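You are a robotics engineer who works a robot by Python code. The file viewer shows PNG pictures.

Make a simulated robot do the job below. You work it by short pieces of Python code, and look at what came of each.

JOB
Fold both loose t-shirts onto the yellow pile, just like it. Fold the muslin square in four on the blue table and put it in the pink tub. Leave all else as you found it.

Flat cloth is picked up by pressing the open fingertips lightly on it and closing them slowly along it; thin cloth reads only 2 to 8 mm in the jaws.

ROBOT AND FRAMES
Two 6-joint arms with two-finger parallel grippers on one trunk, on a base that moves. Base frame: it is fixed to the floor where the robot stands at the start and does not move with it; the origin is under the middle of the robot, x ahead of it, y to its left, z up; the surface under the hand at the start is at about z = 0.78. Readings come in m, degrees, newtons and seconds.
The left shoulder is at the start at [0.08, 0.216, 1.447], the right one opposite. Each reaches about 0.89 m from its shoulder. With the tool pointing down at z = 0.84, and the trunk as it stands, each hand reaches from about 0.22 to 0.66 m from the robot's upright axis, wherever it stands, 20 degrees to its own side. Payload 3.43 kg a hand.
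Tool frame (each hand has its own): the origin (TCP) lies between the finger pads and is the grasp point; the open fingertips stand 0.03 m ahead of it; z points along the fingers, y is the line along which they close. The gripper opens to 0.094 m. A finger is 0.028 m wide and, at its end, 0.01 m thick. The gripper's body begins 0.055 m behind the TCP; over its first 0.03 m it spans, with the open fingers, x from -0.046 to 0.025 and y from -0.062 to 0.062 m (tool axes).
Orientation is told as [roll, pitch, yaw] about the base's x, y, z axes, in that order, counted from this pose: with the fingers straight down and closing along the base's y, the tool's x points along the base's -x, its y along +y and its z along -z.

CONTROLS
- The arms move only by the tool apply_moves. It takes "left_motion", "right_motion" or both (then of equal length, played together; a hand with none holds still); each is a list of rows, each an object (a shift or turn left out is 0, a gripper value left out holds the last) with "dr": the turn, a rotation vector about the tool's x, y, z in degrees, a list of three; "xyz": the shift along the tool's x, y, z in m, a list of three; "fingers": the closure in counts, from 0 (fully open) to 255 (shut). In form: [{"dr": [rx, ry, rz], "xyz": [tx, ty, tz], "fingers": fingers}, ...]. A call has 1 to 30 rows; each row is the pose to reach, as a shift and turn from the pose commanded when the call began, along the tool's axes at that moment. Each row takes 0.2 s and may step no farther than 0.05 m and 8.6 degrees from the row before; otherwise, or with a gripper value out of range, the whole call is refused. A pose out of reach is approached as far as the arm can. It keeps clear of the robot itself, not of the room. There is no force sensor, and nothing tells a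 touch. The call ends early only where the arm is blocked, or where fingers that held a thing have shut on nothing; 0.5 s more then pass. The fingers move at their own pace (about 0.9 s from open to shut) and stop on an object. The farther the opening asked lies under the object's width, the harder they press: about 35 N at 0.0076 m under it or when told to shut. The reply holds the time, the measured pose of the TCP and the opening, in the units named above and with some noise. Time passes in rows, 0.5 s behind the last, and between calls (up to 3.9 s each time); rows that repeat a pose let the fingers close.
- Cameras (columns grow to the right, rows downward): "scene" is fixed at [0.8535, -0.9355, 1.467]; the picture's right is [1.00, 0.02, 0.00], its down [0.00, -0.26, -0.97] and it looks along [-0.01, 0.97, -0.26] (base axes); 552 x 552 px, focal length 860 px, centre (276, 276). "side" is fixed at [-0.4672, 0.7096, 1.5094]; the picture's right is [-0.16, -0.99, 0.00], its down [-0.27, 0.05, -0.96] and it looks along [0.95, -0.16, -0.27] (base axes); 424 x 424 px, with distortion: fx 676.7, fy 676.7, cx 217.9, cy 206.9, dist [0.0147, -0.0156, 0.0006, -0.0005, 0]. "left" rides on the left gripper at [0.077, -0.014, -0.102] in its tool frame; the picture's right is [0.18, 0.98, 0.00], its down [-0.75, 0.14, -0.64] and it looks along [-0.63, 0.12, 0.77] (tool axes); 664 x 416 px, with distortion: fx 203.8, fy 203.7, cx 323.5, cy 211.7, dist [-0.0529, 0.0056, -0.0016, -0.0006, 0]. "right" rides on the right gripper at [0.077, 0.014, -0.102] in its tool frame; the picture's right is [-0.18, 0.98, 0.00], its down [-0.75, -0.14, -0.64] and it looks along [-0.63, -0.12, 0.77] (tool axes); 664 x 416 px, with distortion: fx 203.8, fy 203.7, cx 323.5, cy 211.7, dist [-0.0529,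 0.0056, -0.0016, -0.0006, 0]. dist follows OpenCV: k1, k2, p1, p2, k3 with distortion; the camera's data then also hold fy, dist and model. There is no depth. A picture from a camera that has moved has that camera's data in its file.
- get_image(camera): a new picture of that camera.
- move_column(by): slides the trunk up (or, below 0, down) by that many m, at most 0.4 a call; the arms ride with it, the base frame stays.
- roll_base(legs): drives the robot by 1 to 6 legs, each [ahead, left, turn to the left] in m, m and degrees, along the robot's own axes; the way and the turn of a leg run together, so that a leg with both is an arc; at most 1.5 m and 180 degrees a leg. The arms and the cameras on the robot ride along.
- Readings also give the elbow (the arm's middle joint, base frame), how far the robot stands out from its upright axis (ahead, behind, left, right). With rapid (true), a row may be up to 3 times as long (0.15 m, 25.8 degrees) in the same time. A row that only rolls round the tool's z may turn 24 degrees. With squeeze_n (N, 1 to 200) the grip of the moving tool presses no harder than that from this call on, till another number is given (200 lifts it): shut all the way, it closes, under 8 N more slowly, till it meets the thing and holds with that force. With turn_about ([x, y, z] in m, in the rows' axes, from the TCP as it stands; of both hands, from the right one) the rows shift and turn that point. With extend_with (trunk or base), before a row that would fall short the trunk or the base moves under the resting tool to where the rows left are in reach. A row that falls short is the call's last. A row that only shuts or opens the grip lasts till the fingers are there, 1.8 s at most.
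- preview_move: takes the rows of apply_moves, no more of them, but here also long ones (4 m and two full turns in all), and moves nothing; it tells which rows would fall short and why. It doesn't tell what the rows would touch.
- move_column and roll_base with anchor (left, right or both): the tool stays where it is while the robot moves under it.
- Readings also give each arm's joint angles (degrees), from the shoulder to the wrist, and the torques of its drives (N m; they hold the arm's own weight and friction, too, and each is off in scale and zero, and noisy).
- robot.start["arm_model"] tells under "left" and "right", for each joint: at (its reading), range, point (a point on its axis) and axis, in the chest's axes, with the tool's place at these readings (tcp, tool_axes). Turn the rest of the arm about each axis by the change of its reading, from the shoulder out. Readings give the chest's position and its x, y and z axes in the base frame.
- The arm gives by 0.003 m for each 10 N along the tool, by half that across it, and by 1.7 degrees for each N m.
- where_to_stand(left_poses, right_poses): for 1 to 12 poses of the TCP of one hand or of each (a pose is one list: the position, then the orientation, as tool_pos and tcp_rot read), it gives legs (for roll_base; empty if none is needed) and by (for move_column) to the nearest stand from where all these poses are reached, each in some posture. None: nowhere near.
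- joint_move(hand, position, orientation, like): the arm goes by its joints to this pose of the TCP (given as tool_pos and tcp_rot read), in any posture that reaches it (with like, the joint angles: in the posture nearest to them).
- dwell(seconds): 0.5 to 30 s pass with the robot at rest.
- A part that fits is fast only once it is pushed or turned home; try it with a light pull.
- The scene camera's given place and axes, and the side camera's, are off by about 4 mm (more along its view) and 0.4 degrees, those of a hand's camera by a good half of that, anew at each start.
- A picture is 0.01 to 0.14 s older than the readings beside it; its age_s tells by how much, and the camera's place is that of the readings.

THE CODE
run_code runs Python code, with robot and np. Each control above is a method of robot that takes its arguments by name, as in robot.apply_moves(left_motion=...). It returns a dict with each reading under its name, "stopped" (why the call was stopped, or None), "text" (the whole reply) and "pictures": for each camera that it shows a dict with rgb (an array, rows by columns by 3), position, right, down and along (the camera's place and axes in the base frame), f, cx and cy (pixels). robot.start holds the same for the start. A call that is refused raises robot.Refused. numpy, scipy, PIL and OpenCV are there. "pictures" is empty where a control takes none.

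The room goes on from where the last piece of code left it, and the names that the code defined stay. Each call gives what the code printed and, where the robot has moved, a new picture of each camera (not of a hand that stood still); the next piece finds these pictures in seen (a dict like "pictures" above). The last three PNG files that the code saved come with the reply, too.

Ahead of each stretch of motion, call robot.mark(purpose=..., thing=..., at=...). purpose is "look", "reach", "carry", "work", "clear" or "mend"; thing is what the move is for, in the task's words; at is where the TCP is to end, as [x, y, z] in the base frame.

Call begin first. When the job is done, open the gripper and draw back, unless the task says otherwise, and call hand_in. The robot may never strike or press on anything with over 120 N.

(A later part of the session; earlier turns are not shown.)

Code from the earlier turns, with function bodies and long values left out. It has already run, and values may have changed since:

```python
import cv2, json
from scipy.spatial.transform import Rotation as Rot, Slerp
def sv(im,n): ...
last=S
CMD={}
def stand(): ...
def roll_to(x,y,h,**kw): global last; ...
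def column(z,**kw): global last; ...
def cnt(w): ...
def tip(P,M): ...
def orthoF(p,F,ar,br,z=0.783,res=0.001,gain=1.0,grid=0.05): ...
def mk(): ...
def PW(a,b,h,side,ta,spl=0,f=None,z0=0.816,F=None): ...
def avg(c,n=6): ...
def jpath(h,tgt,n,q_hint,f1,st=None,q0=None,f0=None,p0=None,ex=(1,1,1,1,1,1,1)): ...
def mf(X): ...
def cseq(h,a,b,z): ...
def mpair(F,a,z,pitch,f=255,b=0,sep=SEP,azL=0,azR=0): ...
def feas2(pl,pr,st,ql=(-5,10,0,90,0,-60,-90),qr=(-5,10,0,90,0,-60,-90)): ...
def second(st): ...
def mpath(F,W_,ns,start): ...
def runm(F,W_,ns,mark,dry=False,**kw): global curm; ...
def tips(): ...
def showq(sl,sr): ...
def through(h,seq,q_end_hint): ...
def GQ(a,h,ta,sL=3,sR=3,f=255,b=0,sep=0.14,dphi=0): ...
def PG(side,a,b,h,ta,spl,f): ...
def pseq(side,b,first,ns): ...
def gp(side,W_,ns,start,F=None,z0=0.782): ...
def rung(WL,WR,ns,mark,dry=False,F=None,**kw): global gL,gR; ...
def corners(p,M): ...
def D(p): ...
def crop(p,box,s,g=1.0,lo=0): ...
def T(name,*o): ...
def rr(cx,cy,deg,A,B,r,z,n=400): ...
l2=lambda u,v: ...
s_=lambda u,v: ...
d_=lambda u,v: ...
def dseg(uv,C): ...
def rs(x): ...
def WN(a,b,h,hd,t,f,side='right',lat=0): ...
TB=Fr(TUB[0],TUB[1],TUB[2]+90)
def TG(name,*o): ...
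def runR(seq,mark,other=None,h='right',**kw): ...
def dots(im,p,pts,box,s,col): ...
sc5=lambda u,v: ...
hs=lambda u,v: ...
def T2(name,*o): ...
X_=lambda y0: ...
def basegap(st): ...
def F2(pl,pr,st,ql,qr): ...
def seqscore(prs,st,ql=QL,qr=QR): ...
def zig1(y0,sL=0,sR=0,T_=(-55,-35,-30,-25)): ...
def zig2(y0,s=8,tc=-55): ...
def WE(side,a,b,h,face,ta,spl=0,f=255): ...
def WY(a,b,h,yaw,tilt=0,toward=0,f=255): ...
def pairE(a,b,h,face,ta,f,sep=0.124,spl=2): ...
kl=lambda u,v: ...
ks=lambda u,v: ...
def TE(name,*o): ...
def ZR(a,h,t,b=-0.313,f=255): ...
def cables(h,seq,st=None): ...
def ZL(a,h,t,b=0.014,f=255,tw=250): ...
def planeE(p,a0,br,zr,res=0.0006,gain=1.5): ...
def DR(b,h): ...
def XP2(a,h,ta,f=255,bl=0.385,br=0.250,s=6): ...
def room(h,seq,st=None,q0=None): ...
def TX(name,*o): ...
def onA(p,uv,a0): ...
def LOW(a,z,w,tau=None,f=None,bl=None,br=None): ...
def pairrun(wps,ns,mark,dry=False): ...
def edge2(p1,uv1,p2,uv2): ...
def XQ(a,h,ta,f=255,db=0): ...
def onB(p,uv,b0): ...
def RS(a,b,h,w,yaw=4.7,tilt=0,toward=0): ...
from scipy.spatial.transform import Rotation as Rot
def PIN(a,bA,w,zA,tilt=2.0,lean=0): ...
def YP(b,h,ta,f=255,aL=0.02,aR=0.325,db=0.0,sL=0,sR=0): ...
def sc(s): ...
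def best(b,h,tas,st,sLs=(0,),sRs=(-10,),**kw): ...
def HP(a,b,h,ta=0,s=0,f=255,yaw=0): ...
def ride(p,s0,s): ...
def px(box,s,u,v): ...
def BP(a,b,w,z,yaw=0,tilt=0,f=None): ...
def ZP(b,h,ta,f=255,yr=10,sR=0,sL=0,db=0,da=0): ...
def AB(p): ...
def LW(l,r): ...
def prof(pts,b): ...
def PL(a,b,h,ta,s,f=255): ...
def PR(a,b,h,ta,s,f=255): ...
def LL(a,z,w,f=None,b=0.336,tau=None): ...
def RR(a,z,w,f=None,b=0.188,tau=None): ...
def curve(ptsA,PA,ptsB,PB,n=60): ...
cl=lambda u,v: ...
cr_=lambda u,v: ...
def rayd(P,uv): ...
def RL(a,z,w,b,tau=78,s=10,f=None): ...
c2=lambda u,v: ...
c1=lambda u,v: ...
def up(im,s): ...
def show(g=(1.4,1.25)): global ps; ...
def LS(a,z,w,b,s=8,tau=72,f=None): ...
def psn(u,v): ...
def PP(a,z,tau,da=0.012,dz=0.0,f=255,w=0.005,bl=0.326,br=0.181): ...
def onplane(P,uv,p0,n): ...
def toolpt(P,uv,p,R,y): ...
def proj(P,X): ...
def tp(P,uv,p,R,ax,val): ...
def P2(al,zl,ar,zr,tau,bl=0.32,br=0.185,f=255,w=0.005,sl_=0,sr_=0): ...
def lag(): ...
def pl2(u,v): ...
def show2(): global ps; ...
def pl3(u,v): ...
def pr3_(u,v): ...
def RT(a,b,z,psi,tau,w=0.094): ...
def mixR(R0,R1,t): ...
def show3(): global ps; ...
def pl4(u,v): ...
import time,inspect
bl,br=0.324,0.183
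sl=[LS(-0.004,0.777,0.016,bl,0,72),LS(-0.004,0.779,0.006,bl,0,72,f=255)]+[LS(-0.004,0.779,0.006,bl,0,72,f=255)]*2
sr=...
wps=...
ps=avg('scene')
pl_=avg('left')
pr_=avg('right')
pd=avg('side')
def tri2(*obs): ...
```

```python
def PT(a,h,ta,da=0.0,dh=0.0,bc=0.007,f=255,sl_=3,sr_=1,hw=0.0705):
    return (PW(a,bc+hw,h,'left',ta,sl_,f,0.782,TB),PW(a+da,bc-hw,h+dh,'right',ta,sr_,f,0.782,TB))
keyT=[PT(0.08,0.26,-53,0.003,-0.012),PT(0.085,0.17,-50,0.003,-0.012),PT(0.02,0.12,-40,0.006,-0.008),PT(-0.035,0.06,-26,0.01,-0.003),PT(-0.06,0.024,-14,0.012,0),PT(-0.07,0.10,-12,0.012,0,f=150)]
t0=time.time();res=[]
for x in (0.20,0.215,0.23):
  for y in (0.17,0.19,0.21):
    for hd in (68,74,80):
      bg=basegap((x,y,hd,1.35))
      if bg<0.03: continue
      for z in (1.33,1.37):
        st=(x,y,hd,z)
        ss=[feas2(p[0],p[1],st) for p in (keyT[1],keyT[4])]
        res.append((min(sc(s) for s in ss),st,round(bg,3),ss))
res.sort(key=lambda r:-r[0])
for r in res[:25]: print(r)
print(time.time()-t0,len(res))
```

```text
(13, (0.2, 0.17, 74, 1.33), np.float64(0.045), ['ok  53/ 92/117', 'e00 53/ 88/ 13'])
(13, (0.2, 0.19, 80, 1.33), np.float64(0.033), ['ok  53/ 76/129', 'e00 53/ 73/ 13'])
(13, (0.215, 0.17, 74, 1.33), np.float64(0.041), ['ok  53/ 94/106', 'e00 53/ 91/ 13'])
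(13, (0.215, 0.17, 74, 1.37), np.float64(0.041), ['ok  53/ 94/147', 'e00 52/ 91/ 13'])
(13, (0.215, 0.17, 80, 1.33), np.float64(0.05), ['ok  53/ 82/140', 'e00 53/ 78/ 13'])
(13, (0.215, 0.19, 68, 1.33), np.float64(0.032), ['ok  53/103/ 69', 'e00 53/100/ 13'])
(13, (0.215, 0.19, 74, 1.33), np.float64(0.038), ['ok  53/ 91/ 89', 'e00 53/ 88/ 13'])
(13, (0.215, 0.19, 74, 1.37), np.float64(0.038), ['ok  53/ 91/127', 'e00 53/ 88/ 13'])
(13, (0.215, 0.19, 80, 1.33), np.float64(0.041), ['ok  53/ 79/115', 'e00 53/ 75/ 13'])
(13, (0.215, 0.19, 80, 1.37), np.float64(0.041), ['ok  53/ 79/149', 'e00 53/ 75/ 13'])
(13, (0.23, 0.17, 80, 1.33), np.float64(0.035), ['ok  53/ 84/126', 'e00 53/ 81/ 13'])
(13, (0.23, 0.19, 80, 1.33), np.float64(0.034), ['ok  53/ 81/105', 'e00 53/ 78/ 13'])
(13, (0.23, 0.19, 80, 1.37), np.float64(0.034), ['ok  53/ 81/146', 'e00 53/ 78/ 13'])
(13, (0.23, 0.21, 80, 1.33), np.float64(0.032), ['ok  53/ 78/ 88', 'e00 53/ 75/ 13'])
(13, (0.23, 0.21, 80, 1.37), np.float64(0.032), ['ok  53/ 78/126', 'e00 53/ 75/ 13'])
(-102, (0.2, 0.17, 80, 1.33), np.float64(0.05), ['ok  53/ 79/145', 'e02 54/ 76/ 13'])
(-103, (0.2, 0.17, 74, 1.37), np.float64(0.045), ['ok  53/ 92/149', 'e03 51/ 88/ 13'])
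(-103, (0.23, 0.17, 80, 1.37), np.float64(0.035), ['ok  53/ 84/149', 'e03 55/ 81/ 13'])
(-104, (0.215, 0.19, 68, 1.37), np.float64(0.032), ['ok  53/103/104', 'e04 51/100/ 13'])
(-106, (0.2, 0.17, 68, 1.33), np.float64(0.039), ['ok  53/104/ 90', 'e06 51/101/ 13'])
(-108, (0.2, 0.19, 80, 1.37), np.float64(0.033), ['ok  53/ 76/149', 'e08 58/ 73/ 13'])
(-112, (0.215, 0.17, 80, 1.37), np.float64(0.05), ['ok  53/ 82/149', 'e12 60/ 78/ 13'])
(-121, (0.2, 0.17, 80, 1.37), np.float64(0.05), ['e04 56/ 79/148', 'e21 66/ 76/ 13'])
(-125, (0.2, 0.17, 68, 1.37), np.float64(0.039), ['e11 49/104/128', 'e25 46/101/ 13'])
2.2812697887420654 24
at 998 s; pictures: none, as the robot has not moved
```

```python
keyT=[PT(0.085,0.26,-55,0.003,-0.012),PT(0.095,0.17,-52,0.003,-0.012),PT(0.02,0.12,-36,0.006,-0.008),PT(-0.035,0.06,-20,0.01,-0.003),PT(-0.06,0.022,-6,0.012,0),PT(-0.075,0.12,-10,0.012,0,f=150)]
t0=time.time();res=[]
for x in (0.205,0.215,0.225):
  for y in (0.17,0.185,0.20):
    for hd in (72,76,80,84):
      bg=basegap((x,y,hd,1.35))
      if bg<0.035: continue
      for z in (1.28,1.30,1.32,1.34):
        st=(x,y,hd,z)
        ss=[feas2(p[0],p[1],st) for p in keyT]
        res.append((min(sc(s) for s in ss),st,round(bg,3),ss))
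res.sort(key=lambda r:-r[0])
for r in res[:20]: print(r)
print(time.time()-t0,len(res))
```

```text
(26, (0.205, 0.17, 72, 1.28), np.float64(0.045), ['ok  53/ 95/ 76', 'ok  53/ 97/ 64', 'ok  52/ 93/ 45', 'ok  52/ 94/ 42', 'ok  53/ 98/ 26', 'ok  53/ 94/ 56'])
(26, (0.205, 0.17, 76, 1.28), np.float64(0.049), ['ok  53/ 87/ 88', 'ok  53/ 89/ 82', 'ok  52/ 85/ 59', 'ok  52/ 85/ 46', 'ok  53/ 90/ 26', 'ok  53/ 85/ 64'])
(26, (0.205, 0.17, 76, 1.3), np.float64(0.049), ['ok  53/ 87/100', 'ok  53/ 89/ 99', 'ok  52/ 85/ 75', 'ok  52/ 85/ 46', 'ok  53/ 90/ 26', 'ok  53/ 85/ 64'])
(26, (0.205, 0.17, 76, 1.32), np.float64(0.049), ['ok  53/ 87/113', 'ok  53/ 89/119', 'ok  52/ 85/ 93', 'ok  52/ 85/ 46', 'ok  53/ 90/ 26', 'ok  53/ 85/ 64'])
(26, (0.205, 0.17, 80, 1.28), np.float64(0.053), ['ok  53/ 78/103', 'ok  53/ 81/104', 'ok  52/ 77/ 76', 'ok  52/ 77/ 46', 'ok  53/ 81/ 26', 'ok  53/ 77/ 64'])
(26, (0.205, 0.185, 72, 1.28), np.float64(0.035), ['ok  53/ 93/ 67', 'ok  53/ 95/ 53', 'ok  52/ 91/ 35', 'ok  52/ 91/ 32', 'ok  53/ 96/ 26', 'ok  53/ 91/ 47'])
(26, (0.205, 0.185, 72, 1.3), np.float64(0.035), ['ok  53/ 93/ 77', 'ok  53/ 95/ 68', 'ok  52/ 91/ 50', 'ok  52/ 91/ 46', 'ok  53/ 96/ 26', 'ok  53/ 91/ 60'])
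(26, (0.205, 0.185, 72, 1.32), np.float64(0.035), ['ok  53/ 93/ 89', 'ok  53/ 95/ 85', 'ok  52/ 91/ 66', 'ok  52/ 91/ 46', 'ok  53/ 96/ 26', 'ok  53/ 91/ 64'])
(26, (0.205, 0.185, 76, 1.28), np.float64(0.037), ['ok  53/ 84/ 78', 'ok  53/ 87/ 68', 'ok  52/ 83/ 48', 'ok  52/ 83/ 45', 'ok  53/ 88/ 26', 'ok  53/ 83/ 59'])
(26, (0.205, 0.185, 76, 1.3), np.float64(0.037), ['ok  53/ 84/ 89', 'ok  53/ 87/ 84', 'ok  52/ 83/ 63', 'ok  52/ 83/ 46', 'ok  53/ 88/ 26', 'ok  53/ 83/ 64'])
(26, (0.205, 0.185, 76, 1.32), np.float64(0.037), ['ok  53/ 84/102', 'ok  53/ 87/102', 'ok  52/ 83/ 80', 'ok  52/ 83/ 46', 'ok  53/ 88/ 26', 'ok  53/ 83/ 64'])
(26, (0.205, 0.185, 76, 1.34), np.float64(0.037), ['ok  53/ 84/116', 'ok  53/ 87/123', 'ok  52/ 83/ 95', 'ok  52/ 83/ 46', 'ok  53/ 88/ 26', 'ok  53/ 83/ 64'])
(26, (0.205, 0.185, 80, 1.28), np.float64(0.04), ['ok  53/ 76/ 91', 'ok  53/ 79/ 86', 'ok  52/ 74/ 62', 'ok  52/ 75/ 46', 'ok  53/ 80/ 26', 'ok  53/ 75/ 64'])
(26, (0.205, 0.185, 80, 1.3), np.float64(0.04), ['ok  53/ 76/104', 'ok  53/ 79/105', 'ok  52/ 74/ 79', 'ok  52/ 75/ 46', 'ok  53/ 80/ 26', 'ok  53/ 75/ 64'])
(26, (0.215, 0.17, 72, 1.28), np.float64(0.038), ['ok  53/ 96/ 73', 'ok  53/ 99/ 60', 'ok  52/ 95/ 41', 'ok  52/ 95/ 38', 'ok  53/100/ 26', 'ok  53/ 95/ 53'])
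(26, (0.215, 0.17, 76, 1.28), np.float64(0.044), ['ok  53/ 88/ 84', 'ok  53/ 91/ 75', 'ok  52/ 87/ 54', 'ok  52/ 87/ 46', 'ok  53/ 91/ 26', 'ok  53/ 87/ 64'])
(26, (0.215, 0.17, 76, 1.3), np.float64(0.044), ['ok  53/ 88/ 95', 'ok  53/ 91/ 92', 'ok  52/ 87/ 69', 'ok  52/ 87/ 46', 'ok  53/ 91/ 26', 'ok  53/ 87/ 64'])
(26, (0.215, 0.17, 76, 1.32), np.float64(0.044), ['ok  53/ 88/108', 'ok  53/ 91/111', 'ok  52/ 87/ 87', 'ok  52/ 87/ 46', 'ok  53/ 91/ 26', 'ok  53/ 87/ 64'])
(26, (0.215, 0.17, 80, 1.28), np.float64(0.05), ['ok  53/ 80/ 98', 'ok  53/ 82/ 95', 'ok  52/ 78/ 69', 'ok  52/ 79/ 46', 'ok  53/ 83/ 26', 'ok  53/ 78/ 64'])
(26, (0.215, 0.17, 80, 1.3), np.float64(0.05), ['ok  53/ 80/110', 'ok  53/ 82/114', 'ok  52/ 78/ 86', 'ok  52/ 79/ 46', 'ok  53/ 83/ 26', 'ok  53/ 78/ 64'])
24.183257818222046 92
at 998 s; pictures: none, as the robot has not moved
```

```python
ST=(0.21,0.178,78,1.315)
print(basegap(ST),[feas2(p[0],p[1],ST) for p in keyT])
s0=stand()
def arc_stands(s,t,n=12):
    dh=np.radians(t[2]-s[2]);out=[]
    d=np.array(t[:2])-np.array(s[:2])
    k=(dh/2)/np.sin(dh/2)
    th=np.radians(s[2])+dh/2
    v=k*np.array([d[0]*np.cos(th)+d[1]*np.sin(th),-d[0]*np.sin(th)+d[1]*np.cos(th)])
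    p=np.array(s[:2],float);N=200
    for i in range(N+1):
        h=np.radians(s[2])+dh*i/N
        if i%(N//n)==0 or i==N: out.append((p[0],p[1],np.degrees(h),t[3]))
        hm=h+dh/N/2
        p=p+np.array([v[0]*np.cos(hm)-v[1]*np.sin(hm),v[0]*np.sin(hm)+v[1]*np.cos(hm)])/N
    return out
over=PT(0.07,0.31,-55,0.003,-0.012)
for s in arc_stands(s0,ST,10):
    L_=ride(over[0],ST,s);R_=ride(over[1],ST,s)
    L_=(L_[0],L_[1],255);R_=(R_[0],R_[1],255)
    print(np.round(s,3),round(basegap(s),3),feas2(L_,R_,s),tip(L_[0],L_[1]).round(3))
L_=ride(over[0],ST,s0);R_=ride(over[1],ST,s0);print(L_,R_)
```

```text
0.04676139843348935 ['ok  53/ 82/109', 'ok  53/ 85/112', 'ok  52/ 80/ 87', 'ok  52/ 81/ 46', 'ok  53/ 85/ 26', 'ok  53/ 81/ 64']
[-0.163 -0.042 24.5    1.315] 0.183 ok  53/ 80/275 [0.524 0.21  1.126]
[-0.118 -0.037 29.85   1.315] 0.17 ok  53/ 80/262 [0.542 0.278 1.126]
[-0.074 -0.028 35.2    1.315] 0.158 ok  53/ 80/244 [0.554 0.347 1.126]
[-0.032 -0.015 40.55   1.315] 0.145 ok  53/ 80/228 [0.559 0.418 1.126]
[ 0.01   0.003 45.9    1.315] 0.131 ok  53/ 80/205 [0.558 0.488 1.126]
[ 0.05   0.024 51.25   1.315] 0.117 ok  53/ 80/180 [0.55  0.558 1.126]
[ 0.087  0.048 56.6    1.315] 0.088 ok  53/ 80/158 [0.536 0.627 1.126]
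[ 0.122  0.076 61.95   1.315] 0.056 ok  53/ 80/139 [0.515 0.694 1.126]
[ 0.155  0.107 67.3    1.315] 0.04 ok  53/ 80/126 [0.488 0.759 1.126]
[ 0.184  0.141 72.65   1.315] 0.043 ok  53/ 80/119 [0.455 0.821 1.126]
[ 0.21   0.178 78.     1.315] 0.047 ok  53/ 80/116 [0.416 0.88  1.126]
(array([0.544, 0.225, 1.064]), array([[-0.635,  0.427,  0.644],
       [ 0.772,  0.383,  0.507],
       [-0.03 ,  0.819, -0.573]]), 255) (array([0.641, 0.121, 1.052]), array([[ 0.678, -0.427,  0.598],
       [-0.735, -0.383,  0.56 ],
       [-0.01 , -0.819, -0.573]]), 255)
at 998 s; pictures: none, as the robot has not moved
```

```python
def pair_interp(A,B,t):
    # rigid interpolation of the two hands about their fingertip midpoint
    out=[]
    ta=[a[0]+0.03*a[1][:,2] for a in A];tb=[b[0]+0.03*b[1][:,2] for b in B]
    ca=(ta[0]+ta[1])/2;cb=(tb[0]+tb[1])/2
    va=ta[0]-ta[1];vb=tb[0]-tb[1]
    v=(1-t)*va+t*vb;v*=((1-t)*np.linalg.norm(va)+t*np.linalg.norm(vb))/np.linalg.norm(v)
    c=(1-t)*ca+t*cb
    for i,sg in ((0,1),(1,-1)):
        M=Slerp([0,1],Rot.from_matrix([A[i][1],B[i][1]]))(t).as_matrix()
        out.append((c+sg*v/2-0.03*M[:,2],M,255))
    return tuple(out)
A=(CMD['left'],CMD['right']);B=((L_[0],L_[1],255),(R_[0],R_[1],255))
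c0=last['clock']
pairrun([pair_interp(A,B,0.5),B],[5,5],'carry')
if last['clock']>c0 and last['stopped'] is None:
    robot.mark(purpose='carry',thing='muslin square',at=over[1][0].tolist())
    column(ST[3])
    print(stand(),tips())
    roll_to(*ST[:3])
    print(stand(),tips(),last['stopped'])
    print([ (np.round(TB.inv(t),4),t[2]) for t in tips()])
```

```text
cable 0.08 0.102
left n 10 step 0.014 3.7 elbow z 1.00 qmin [-31.  36.   0.  69. -36. -76. -95.] qmax [-11.  49.   0.  89.   7. -72. -49.] ok []
right n 10 step 0.017 3.8 elbow z 0.98 qmin [ -21.   33.    0.   80.  -29.  -79. -108.] qmax [  2.  43.   0.  93.  18. -70. -60.] ok []
clearance 0.052 at 0 end 0.053
room 0.187
0.0061 0.0063 None
0.0061 0.0063 None
[-0.163, -0.042, 24.5, 1.314] [array([0.563, 0.24 , 1.092]), array([0.659, 0.136, 1.08 ])]
0.0061 0.0063 None
[0.2137, 0.1803, 77.4, 1.314] [array([0.422, 0.928, 1.092]), array([0.563, 0.943, 1.08 ])] None
[(array([[0.068, 0.07 ]]), np.float64(1.092329131175719)), (array([[ 0.07 , -0.071]]), np.float64(1.0799372969112095))]
at 1010 s; pictures: scene, right, left, side, a_left.png, a_right.png, a_scene.png
```

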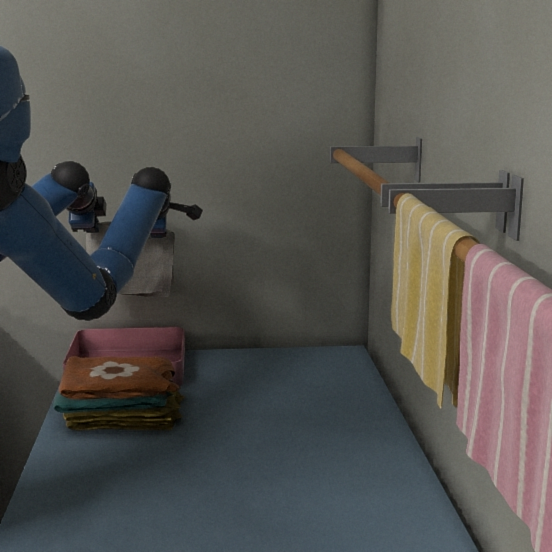

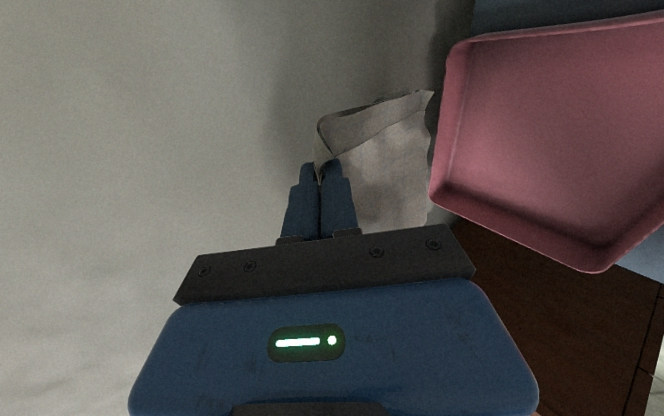

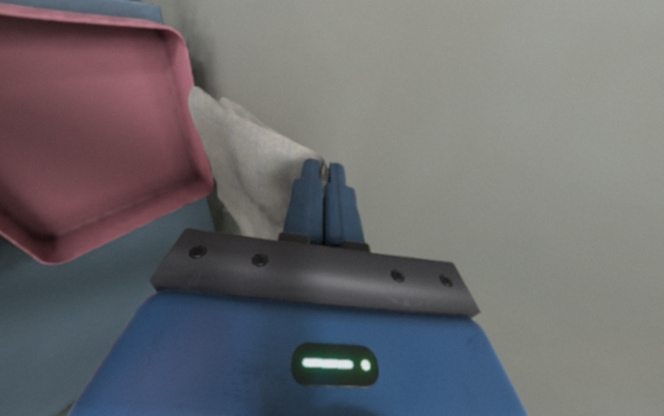

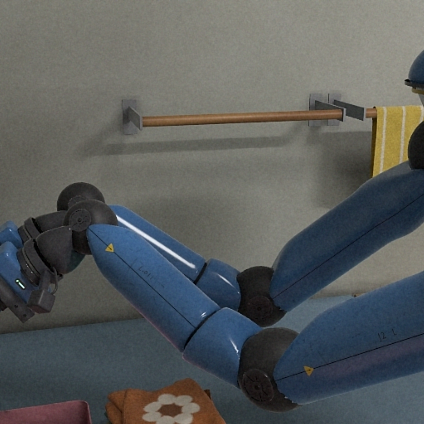

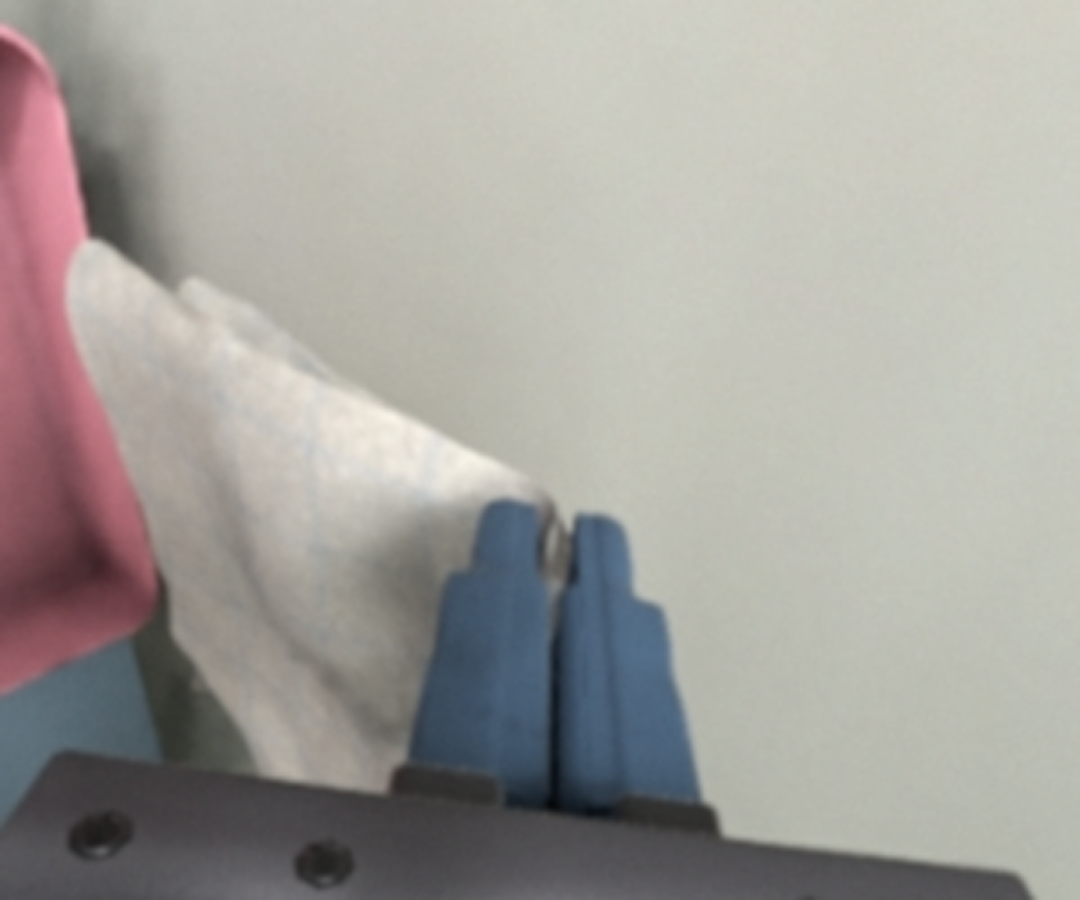

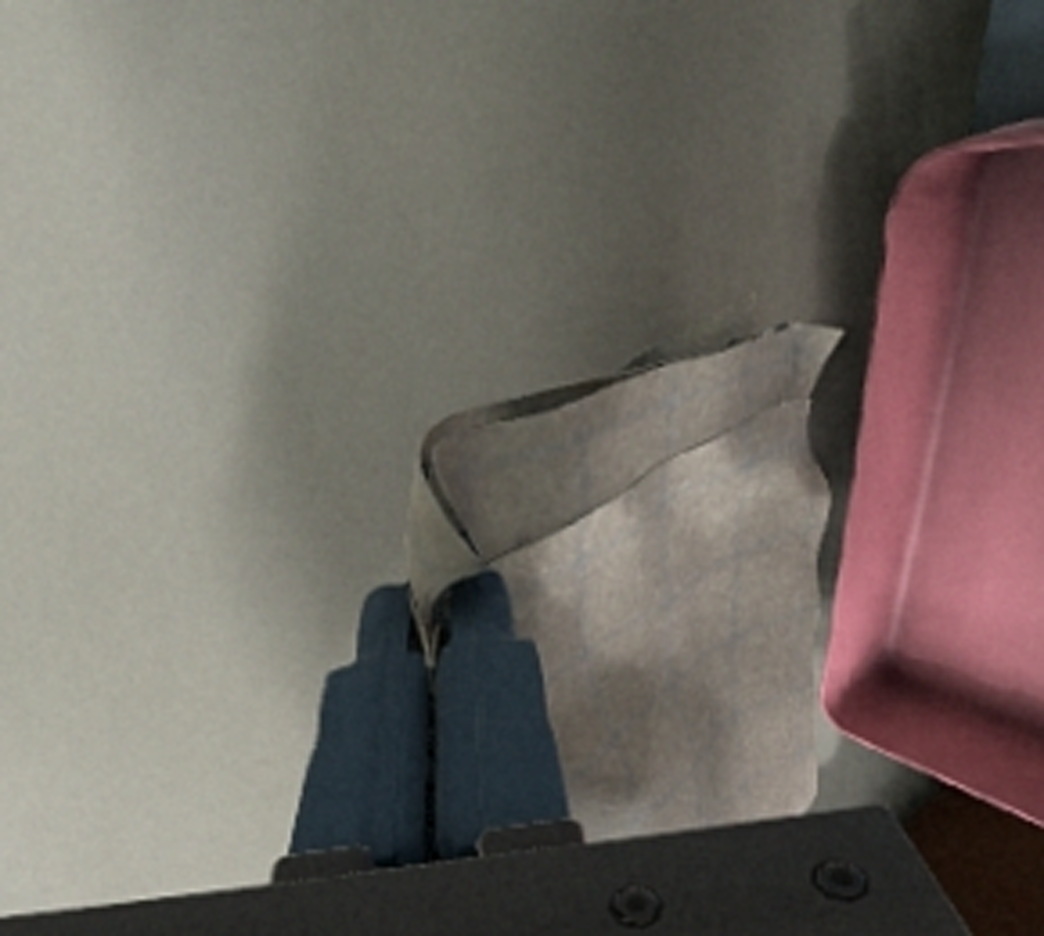

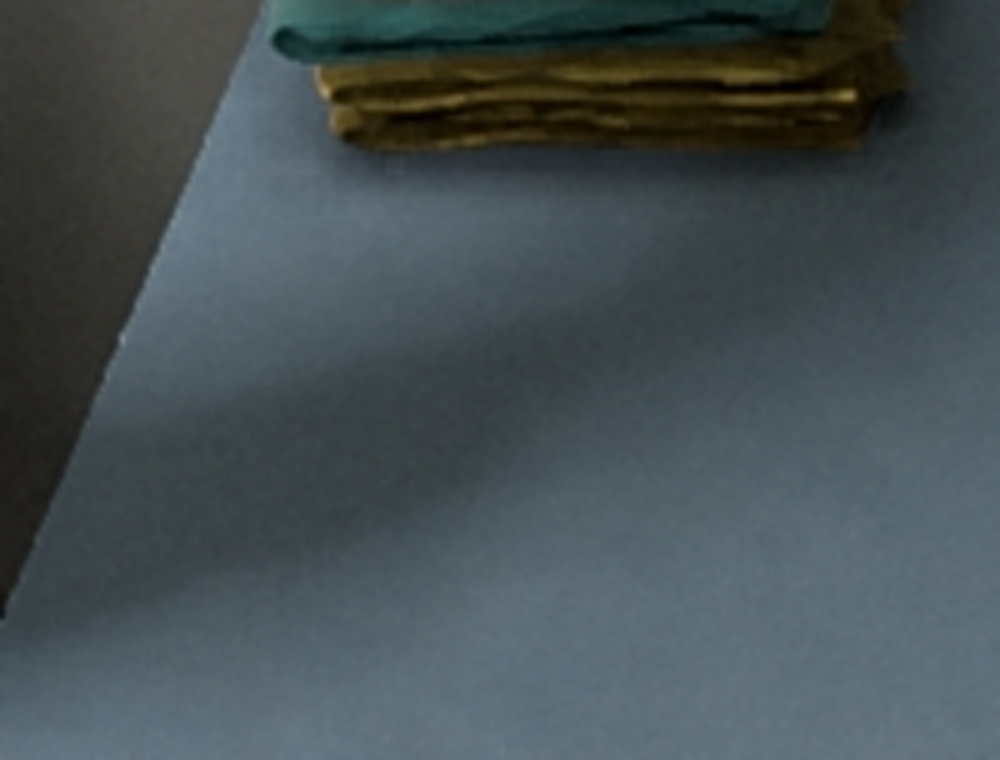

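```python
ps=avg('scene');pl_=avg('left');pr_=avg('right')
def rect(ha,hb,z,n=20):
    c=[(ha,hb),(ha,-hb),(-ha,-hb),(-ha,hb),(ha,hb)];P=[]
    for (a0,b0),(a1,b1) in zip(c[:-1],c[1:]):
        for t in np.linspace(0,1,n): P.append(TB(a0+(a1-a0)*t,b0+(b1-b0)*t,z))
    return np.array(P)
def over_(P,box,s,name,off=(0,0),g=1.0):
    im=crop(P,box,s,g).copy()
    for z,col in ((0.84,(0,255,0)),(0.783,(0,255,255))):
        uv=np.array(proj(P,rect(0.12,0.125,z))).reshape(-1,2)-off
        for u,v in uv: cv2.circle(im,(int((u-box[0]+0.5)*s),int((v-box[1]+0.5)*s)),2,col,-1)
    sv(im,name)
over_(pl_,(0,0,340,300),3,'a_left.png');over_(pr_,(290,0,664,300),3,'a_right.png');over_(ps,(40,190,220,400),5,'a_scene.png',(3,-3.9),0.8)
```

```text
at 1010 s; pictures: a_left.png, a_right.png, a_scene.png
```

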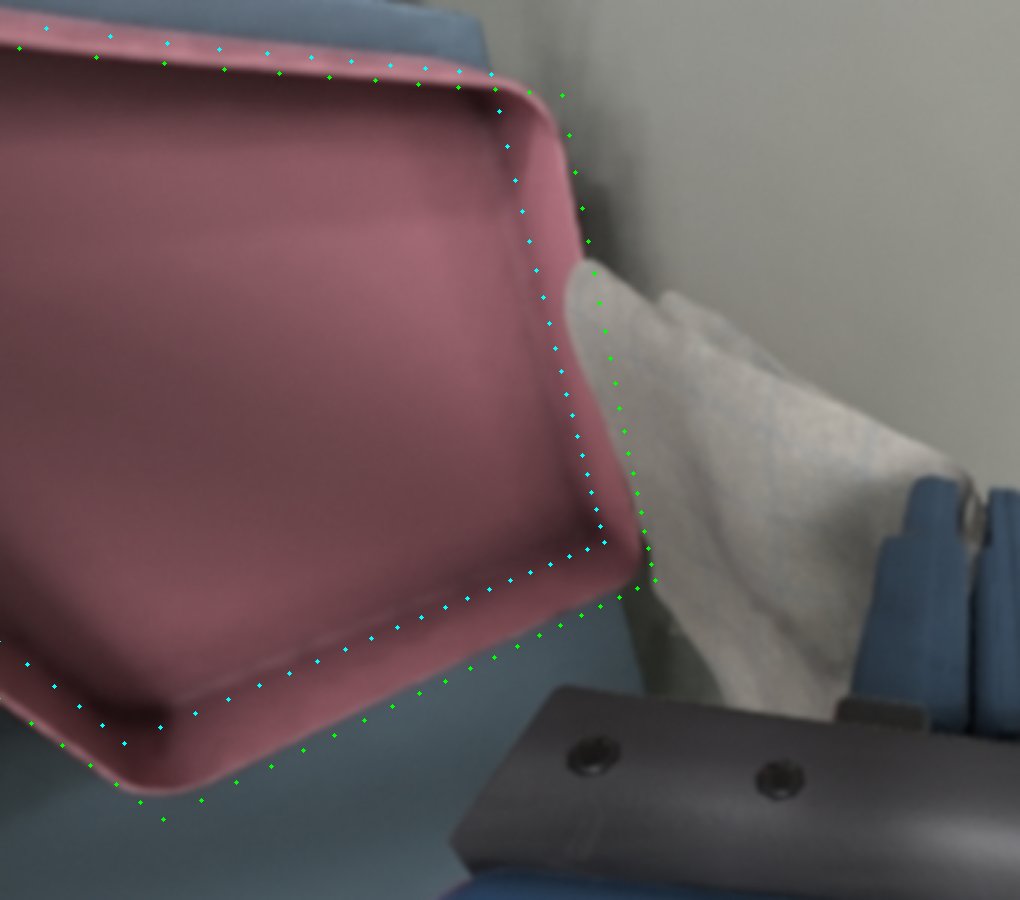

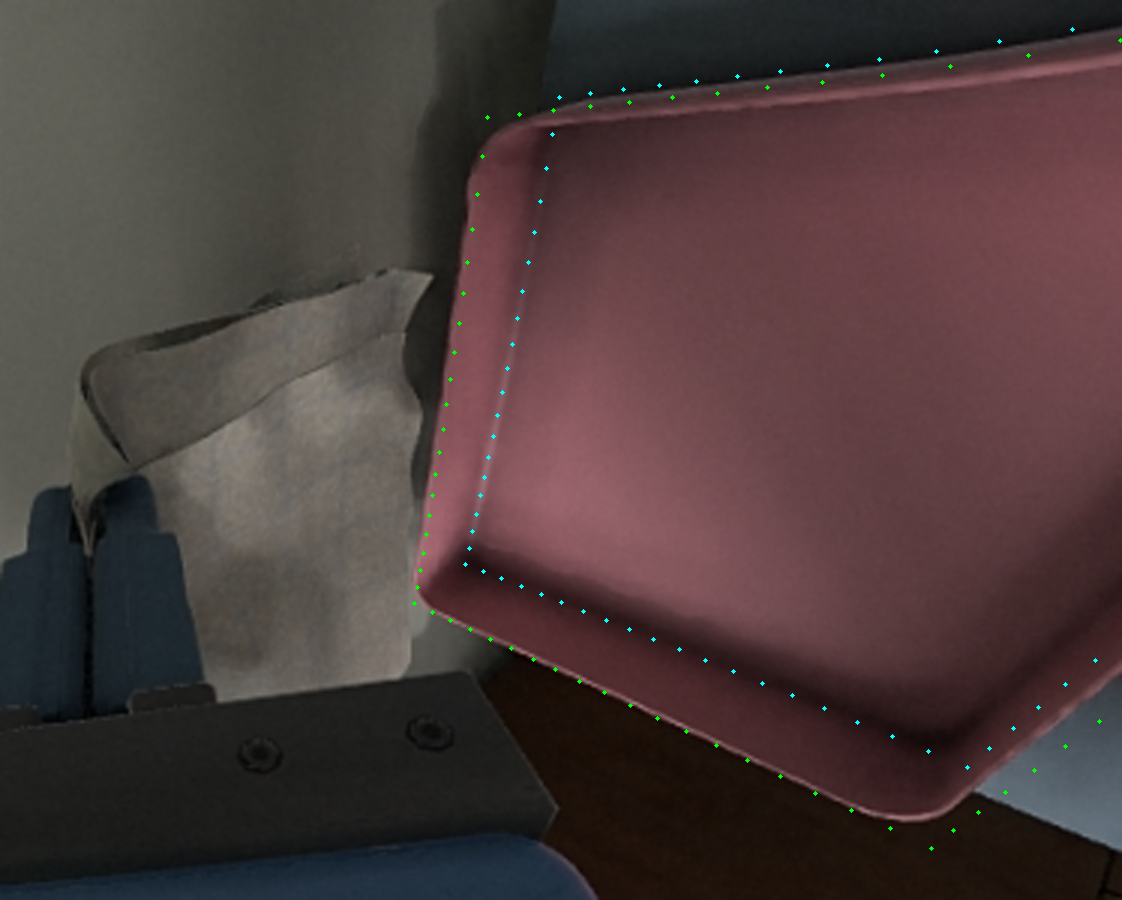

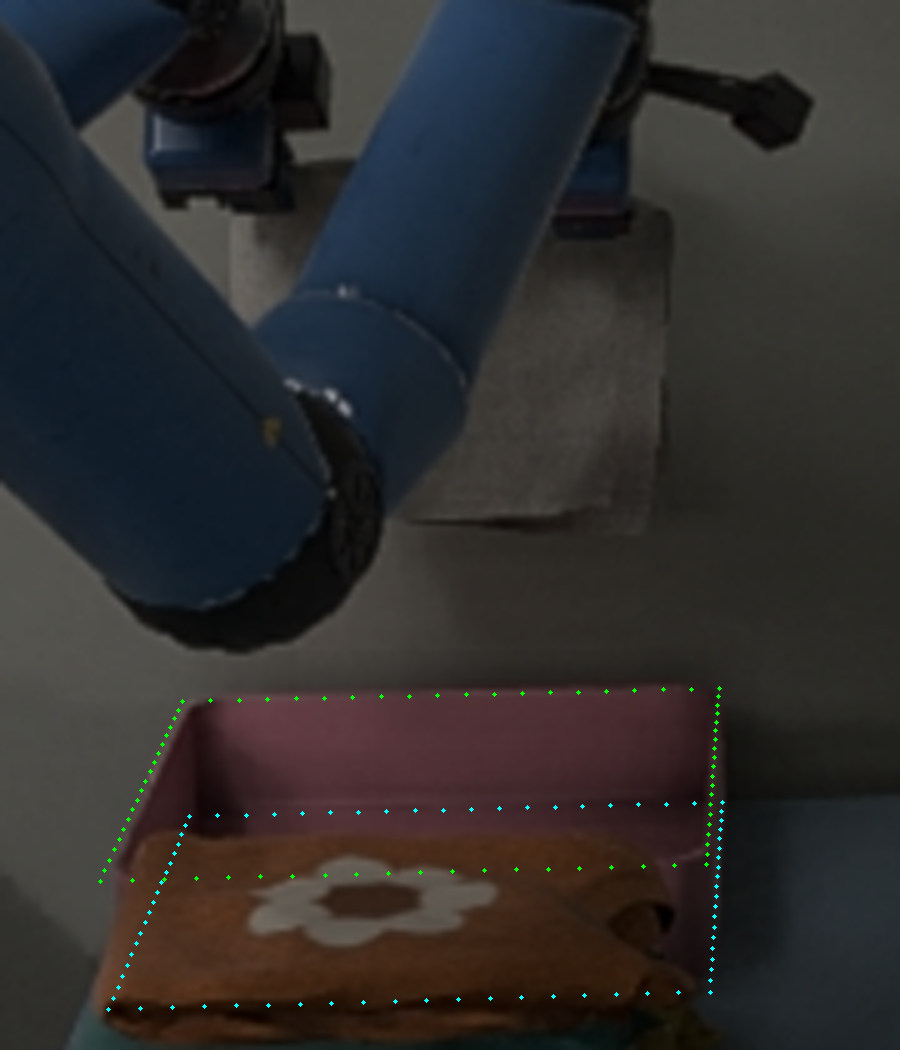

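```python
def TBz(P,uv,z):
    o,d=rayd(P,uv);X=o+d*(z-o[2])/d[2];return np.round(TB.inv(X).ravel(),4).tolist()
def TBa(P,uv,a):
    o,d=rayd(P,uv);n=np.r_[TB.a,0];t=(a-(o[:2]-TB.o)@TB.a)/(d@n);X=o+t*d;return np.round(TB.inv(X).ravel(),4).tolist(),round(X[2],4)
print('left rim',[TBz(pl_,(u/3-.33,v/3-.33),0.84) for u,v in [(565,160),(583,250),(640,540),(590,603),(400,690),(230,775),(100,775),(10,705),(20,45),(250,68),(450,85)]])
print('right rim',[TBz(pr_,(290+u/3-.33,v/3-.33),0.84) for u,v in [(465,230),(420,550),(480,632),(700,738),(840,803),(1000,768),(1110,682),(1100,58),(800,98),(580,120)]])
print('scene cloth',[TBa(ps,(40+u/5-.4+3,190+v/5-.4-3.9),0.08) for u,v in [(230,230),(230,290),(672,220),(665,420),(645,533),(410,522)]])
X,e=tri2((ps,(169+3,296.6-3.9)),(pr_,(290+433/3,276/3)));print(TB.inv(X),X[2],e)
print('L low',[TBa(pl_,(590/3,260/3),a) for a in (0.06,0.07,0.08)],[TBa(pl_,(667/3,292/3),a) for a in (0.08,0.09)])
print('floor', [TBa(ps,(40+450/5+3,190+797/5-3.9),0.117)])
```

```text
left rim [[0.1165, 0.103], [0.117, 0.0689], [0.116, -0.0908], [0.0768, -0.1193], [-0.025, -0.1177], [-0.0944, -0.1195], [-0.1206, -0.0915], [-0.1195, -0.05], [-0.0185, 0.1255], [0.025, 0.1257], [0.0797, 0.1253]]
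right rim [[0.1233, -0.085], [0.1222, 0.0845], [0.0765, 0.1238], [-0.0381, 0.1252], [-0.0905, 0.1247], [-0.114, 0.0765], [-0.1147, 0.0323], [-0.0305, -0.1224], [0.0227, -0.1216], [0.0845, -0.1211]]
scene cloth [([0.08, 0.0849], np.float64(1.0729)), ([0.08, 0.0864], np.float64(1.0451)), ([0.08, -0.1113], np.float64(1.0741)), ([0.08, -0.1054], np.float64(0.9814)), ([0.08, -0.0947], np.float64(0.9282)), ([0.08, 0.0115], np.float64(0.9357))]
[[ 0.082 -0.092]] 0.9276074520274898 [0.0031, 0.0031]
L low [([0.06, 0.097], np.float64(0.9538)), ([0.07, 0.0915], np.float64(0.9348)), ([0.08, 0.086], np.float64(0.9157))] [([0.08, 0.0876], np.float64(0.9598)), ([0.09, 0.0822], np.float64(0.9442))]
floor [([0.117, 0.0017], np.float64(0.7892))]
at 1010 s; pictures: none, as the robot has not moved
```

```python
bc=0.013
wps=[PT(0.082,0.245,-54,0.003,-0.012,bc),PT(0.086,0.180,-52,0.003,-0.012,bc),PT(0.060,0.150,-46,0.004,-0.011,bc),PT(0.018,0.115,-35,0.006,-0.008,bc),PT(-0.033,0.066,-19,0.010,-0.003,bc),PT(-0.061,0.027,-7,0.012,0,bc)]
st=stand();print([feas2(p[0],p[1],st) for p in wps])
pairrun(wps,[3,3,2,3,4,4],'carry')
print([(np.round(TB.inv(t),4),round(t[2],4)) for t in tips()]);lag()
ps=avg('scene');pl_=avg('left');pr_=avg('right')
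sv(crop(pl_,(100,0,560,260),2.5),'a_left.png');sv(crop(pr_,(100,0,560,260),2.5),'a_right.png');sv(crop(ps,(40,260,220,440),5,0.8),'a_scene.png')
```

```text
['ok  53/ 84/ 93', 'ok  53/ 86/ 89', 'ok  53/ 84/ 80', 'ok  52/ 83/ 74', 'ok  52/ 84/ 54', 'ok  53/ 87/ 27']
cable 0.082 0.135
left n 19 step 0.023 4.0 elbow z 1.07 qmin [-30.  42.   0.  40. -37. -81. -48.] qmax [-28.  47.   0.  69.  -3. -63. -40.] ok []
right n 19 step 0.023 4.0 elbow z 1.05 qmin [  -0.   37.    0.   45.    3.  -83. -113.] qmax [   1.   45.    0.   78.   19.  -54. -108.] ok []
clearance 0.053 at 0 end 0.053
room 0.028
0.0057 0.0063 None
[(array([[-0.061,  0.084]]), np.float64(0.809)), (array([[-0.049, -0.058]]), np.float64(0.809))]
left [ 0.    -0.001  0.001] [0.72, 21.55, -0.08, 5.58, 0.04, -0.04, -0.04]
right [-0.001 -0.001  0.   ] [-1.36, 13.31, 0.49, 4.25, 0.05, 0.47, 0.04]
at 1016 s; pictures: scene, right, left, side, a_left.png, a_right.png, a_scene.png
```

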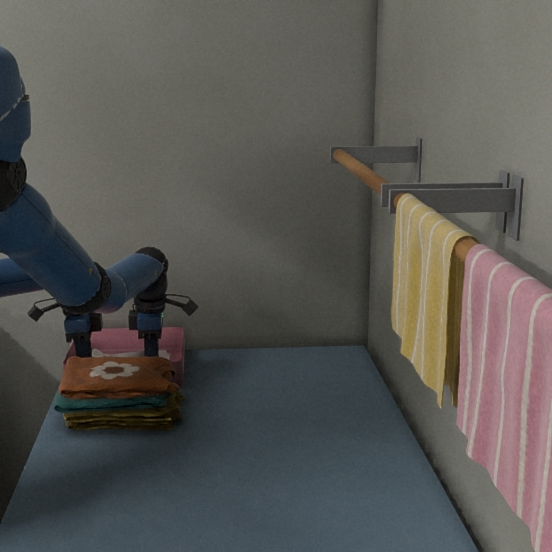

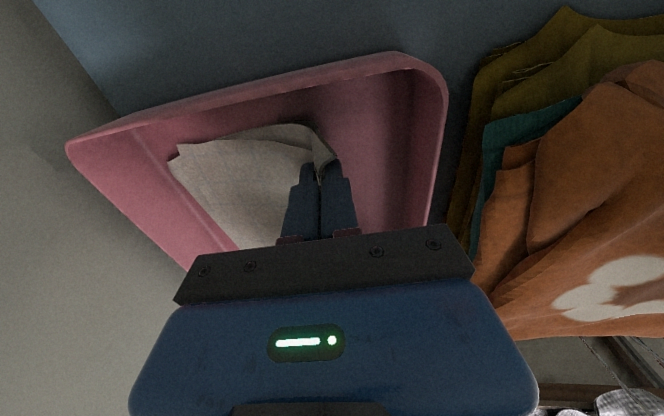

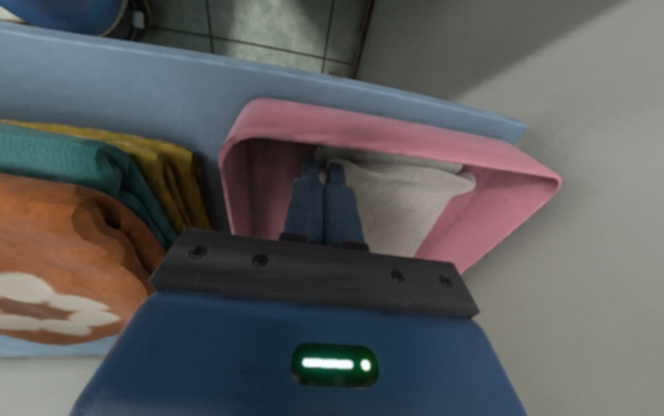

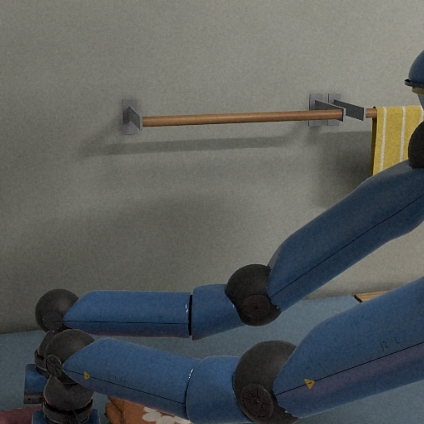

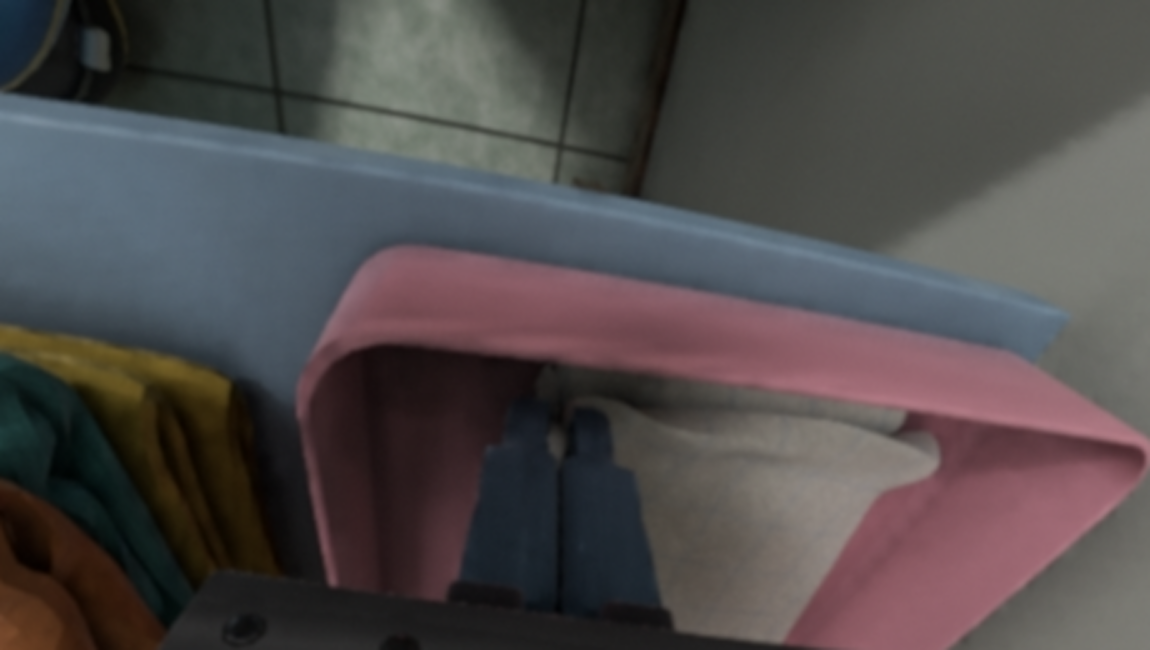

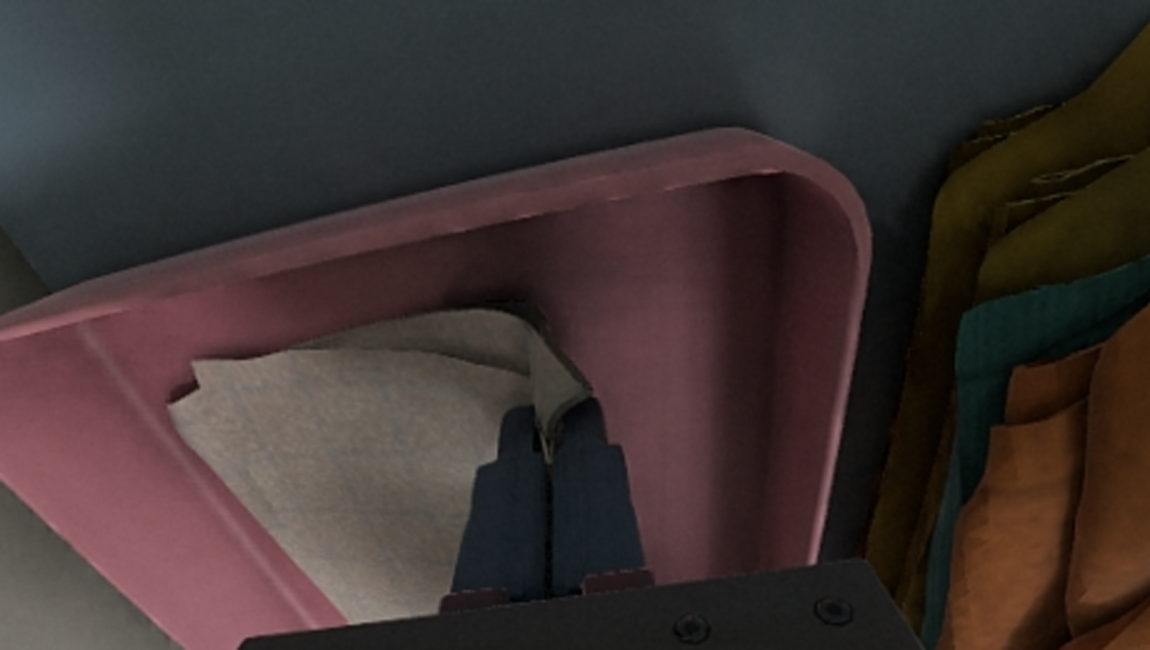

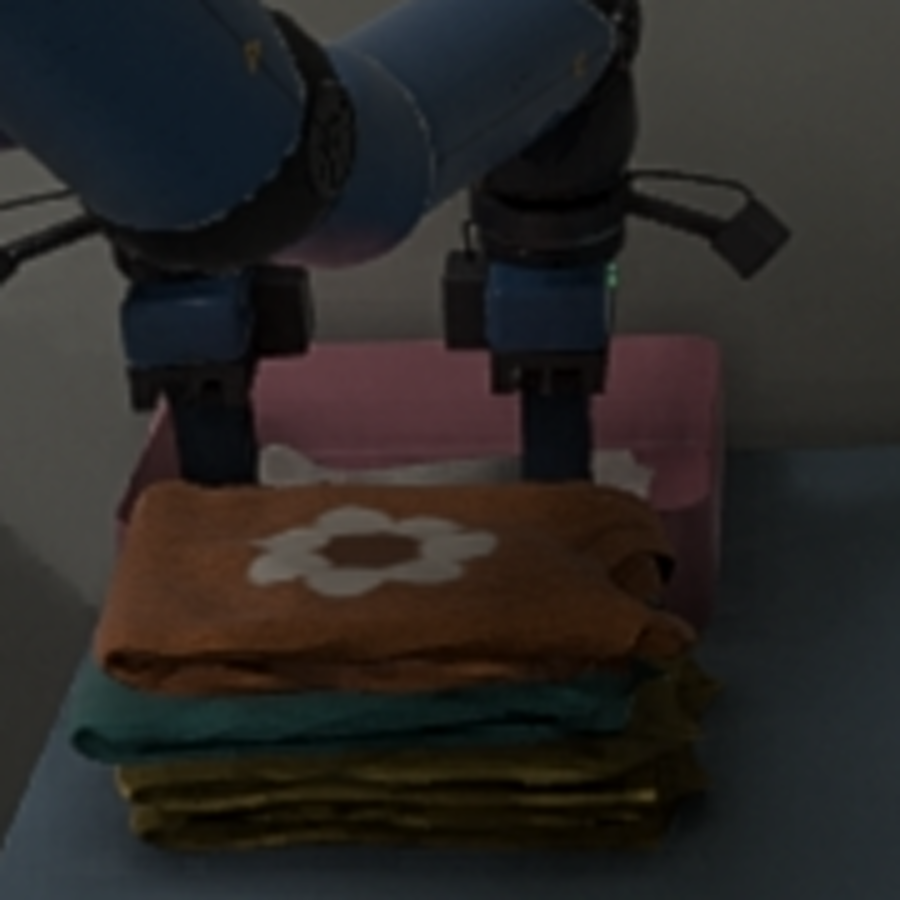

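```python
z=0.794
print('right',[TBz(pr_,(100+u/2.5-.3,v/2.5-.3),z) for u,v in [(192,360),(168,405),(345,622),(300,347),(440,310),(520,305)]])
print('left',[TBz(pl_,(100+u/2.5-.3,v/2.5-.3),z) for u,v in [(940,460),(880,495),(790,638),(905,415),(700,408),(545,375)]])
print('near rim R',[TBz(pr_,(100+u/2.5-.3,v/2.5-.3),0.84) for u,v in [(858,300),(835,450),(818,555)]],'L',[TBz(pl_,(100+u/2.5-.3,v/2.5-.3),0.84) for u,v in [(305,430),(328,575)]])
print('near floor R',[TBz(pr_,(100+u/2.5-.3,v/2.5-.3),0.787) for u,v in [(775,250),(765,550)]],'L',[TBz(pl_,(100+u/2.5-.3,v/2.5-.3),0.787) for u,v in [(370,400),(385,575)]])
print('far floor R',[TBz(pr_,(100+u/2.5-.3,v/2.5-.3),0.787) for u,v in [(95,345),(300,615)]])
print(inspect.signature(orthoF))
```

```text
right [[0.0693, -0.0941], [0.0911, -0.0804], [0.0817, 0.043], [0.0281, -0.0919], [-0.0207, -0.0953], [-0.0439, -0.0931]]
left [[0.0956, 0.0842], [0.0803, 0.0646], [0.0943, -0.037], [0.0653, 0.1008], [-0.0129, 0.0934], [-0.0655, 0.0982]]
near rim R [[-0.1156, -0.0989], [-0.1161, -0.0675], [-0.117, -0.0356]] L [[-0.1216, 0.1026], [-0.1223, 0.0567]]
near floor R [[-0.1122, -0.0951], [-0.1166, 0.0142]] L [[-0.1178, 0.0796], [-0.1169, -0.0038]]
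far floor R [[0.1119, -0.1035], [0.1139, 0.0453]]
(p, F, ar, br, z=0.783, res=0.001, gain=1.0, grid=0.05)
at 1016 s; pictures: none, as the robot has not moved
```

```python
f1=cnt(0.03);f2=cnt(0.042);f3=cnt(0.05)
wps=[PT(-0.062,0.027,-7,0.008,0,bc,f=f1),PT(-0.064,0.029,-6,0.003,0.002,bc,f=f2),PT(-0.066,0.048,-6,0.0,0.004,bc,f=f2),PT(-0.074,0.075,-9,0.0,0.004,bc,f=f3),PT(-0.085,0.125,-16,0.0,0.0,bc,f=f3)]
print([feas2(p[0],p[1],st) for p in wps])
pairrun(wps,[2,2,3,3,3],'clear')
print([(np.round(TB.inv(t),4),round(t[2],4)) for t in tips()]);lag()
ps=avg('scene');pl_=avg('left');pr_=avg('right')
sv(crop(pl_,(100,0,560,260),2.5),'a_left.png');sv(crop(pr_,(100,0,560,260),2.5),'a_right.png');sv(crop(ps,(40,260,220,440),5,0.8),'a_scene.png')
```

```text
['ok  52/ 87/ 27', 'ok  52/ 87/ 29', 'ok  52/ 87/ 45', 'ok  52/ 84/ 52', 'ok  52/ 77/ 57']
cable 0.078 0.135
left n 13 step 0.020 2.3 elbow z 1.06 qmin [-32.  39.   0.  40. -10. -98. -45.] qmax [-27.  47.   0.  72.  -2. -80. -43.] ok []
right n 13 step 0.018 2.3 elbow z 1.03 qmin [  -0.   33.    0.   46.    3. -101. -108.] qmax [   2.   44.    0.   83.    6.  -84. -108.] ok []
clearance 0.052 at 3 end 0.052
room 0.027
0.0505 0.0498 None
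[(array([[-0.085,  0.084]]), np.float64(0.907)), (array([[-0.085, -0.058]]), np.float64(0.907))]
left [-0.001 -0.001  0.   ] [0.56, 20.71, -0.06, 5.77, -0.17, 0.15, -0.02]
right [-0.001 -0.001  0.001] [-1.23, 11.96, 0.51, 3.67, 0.12, 0.62, 0.01]
at 1019 s; pictures: scene, right, left, side, a_left.png, a_right.png, a_scene.png
```

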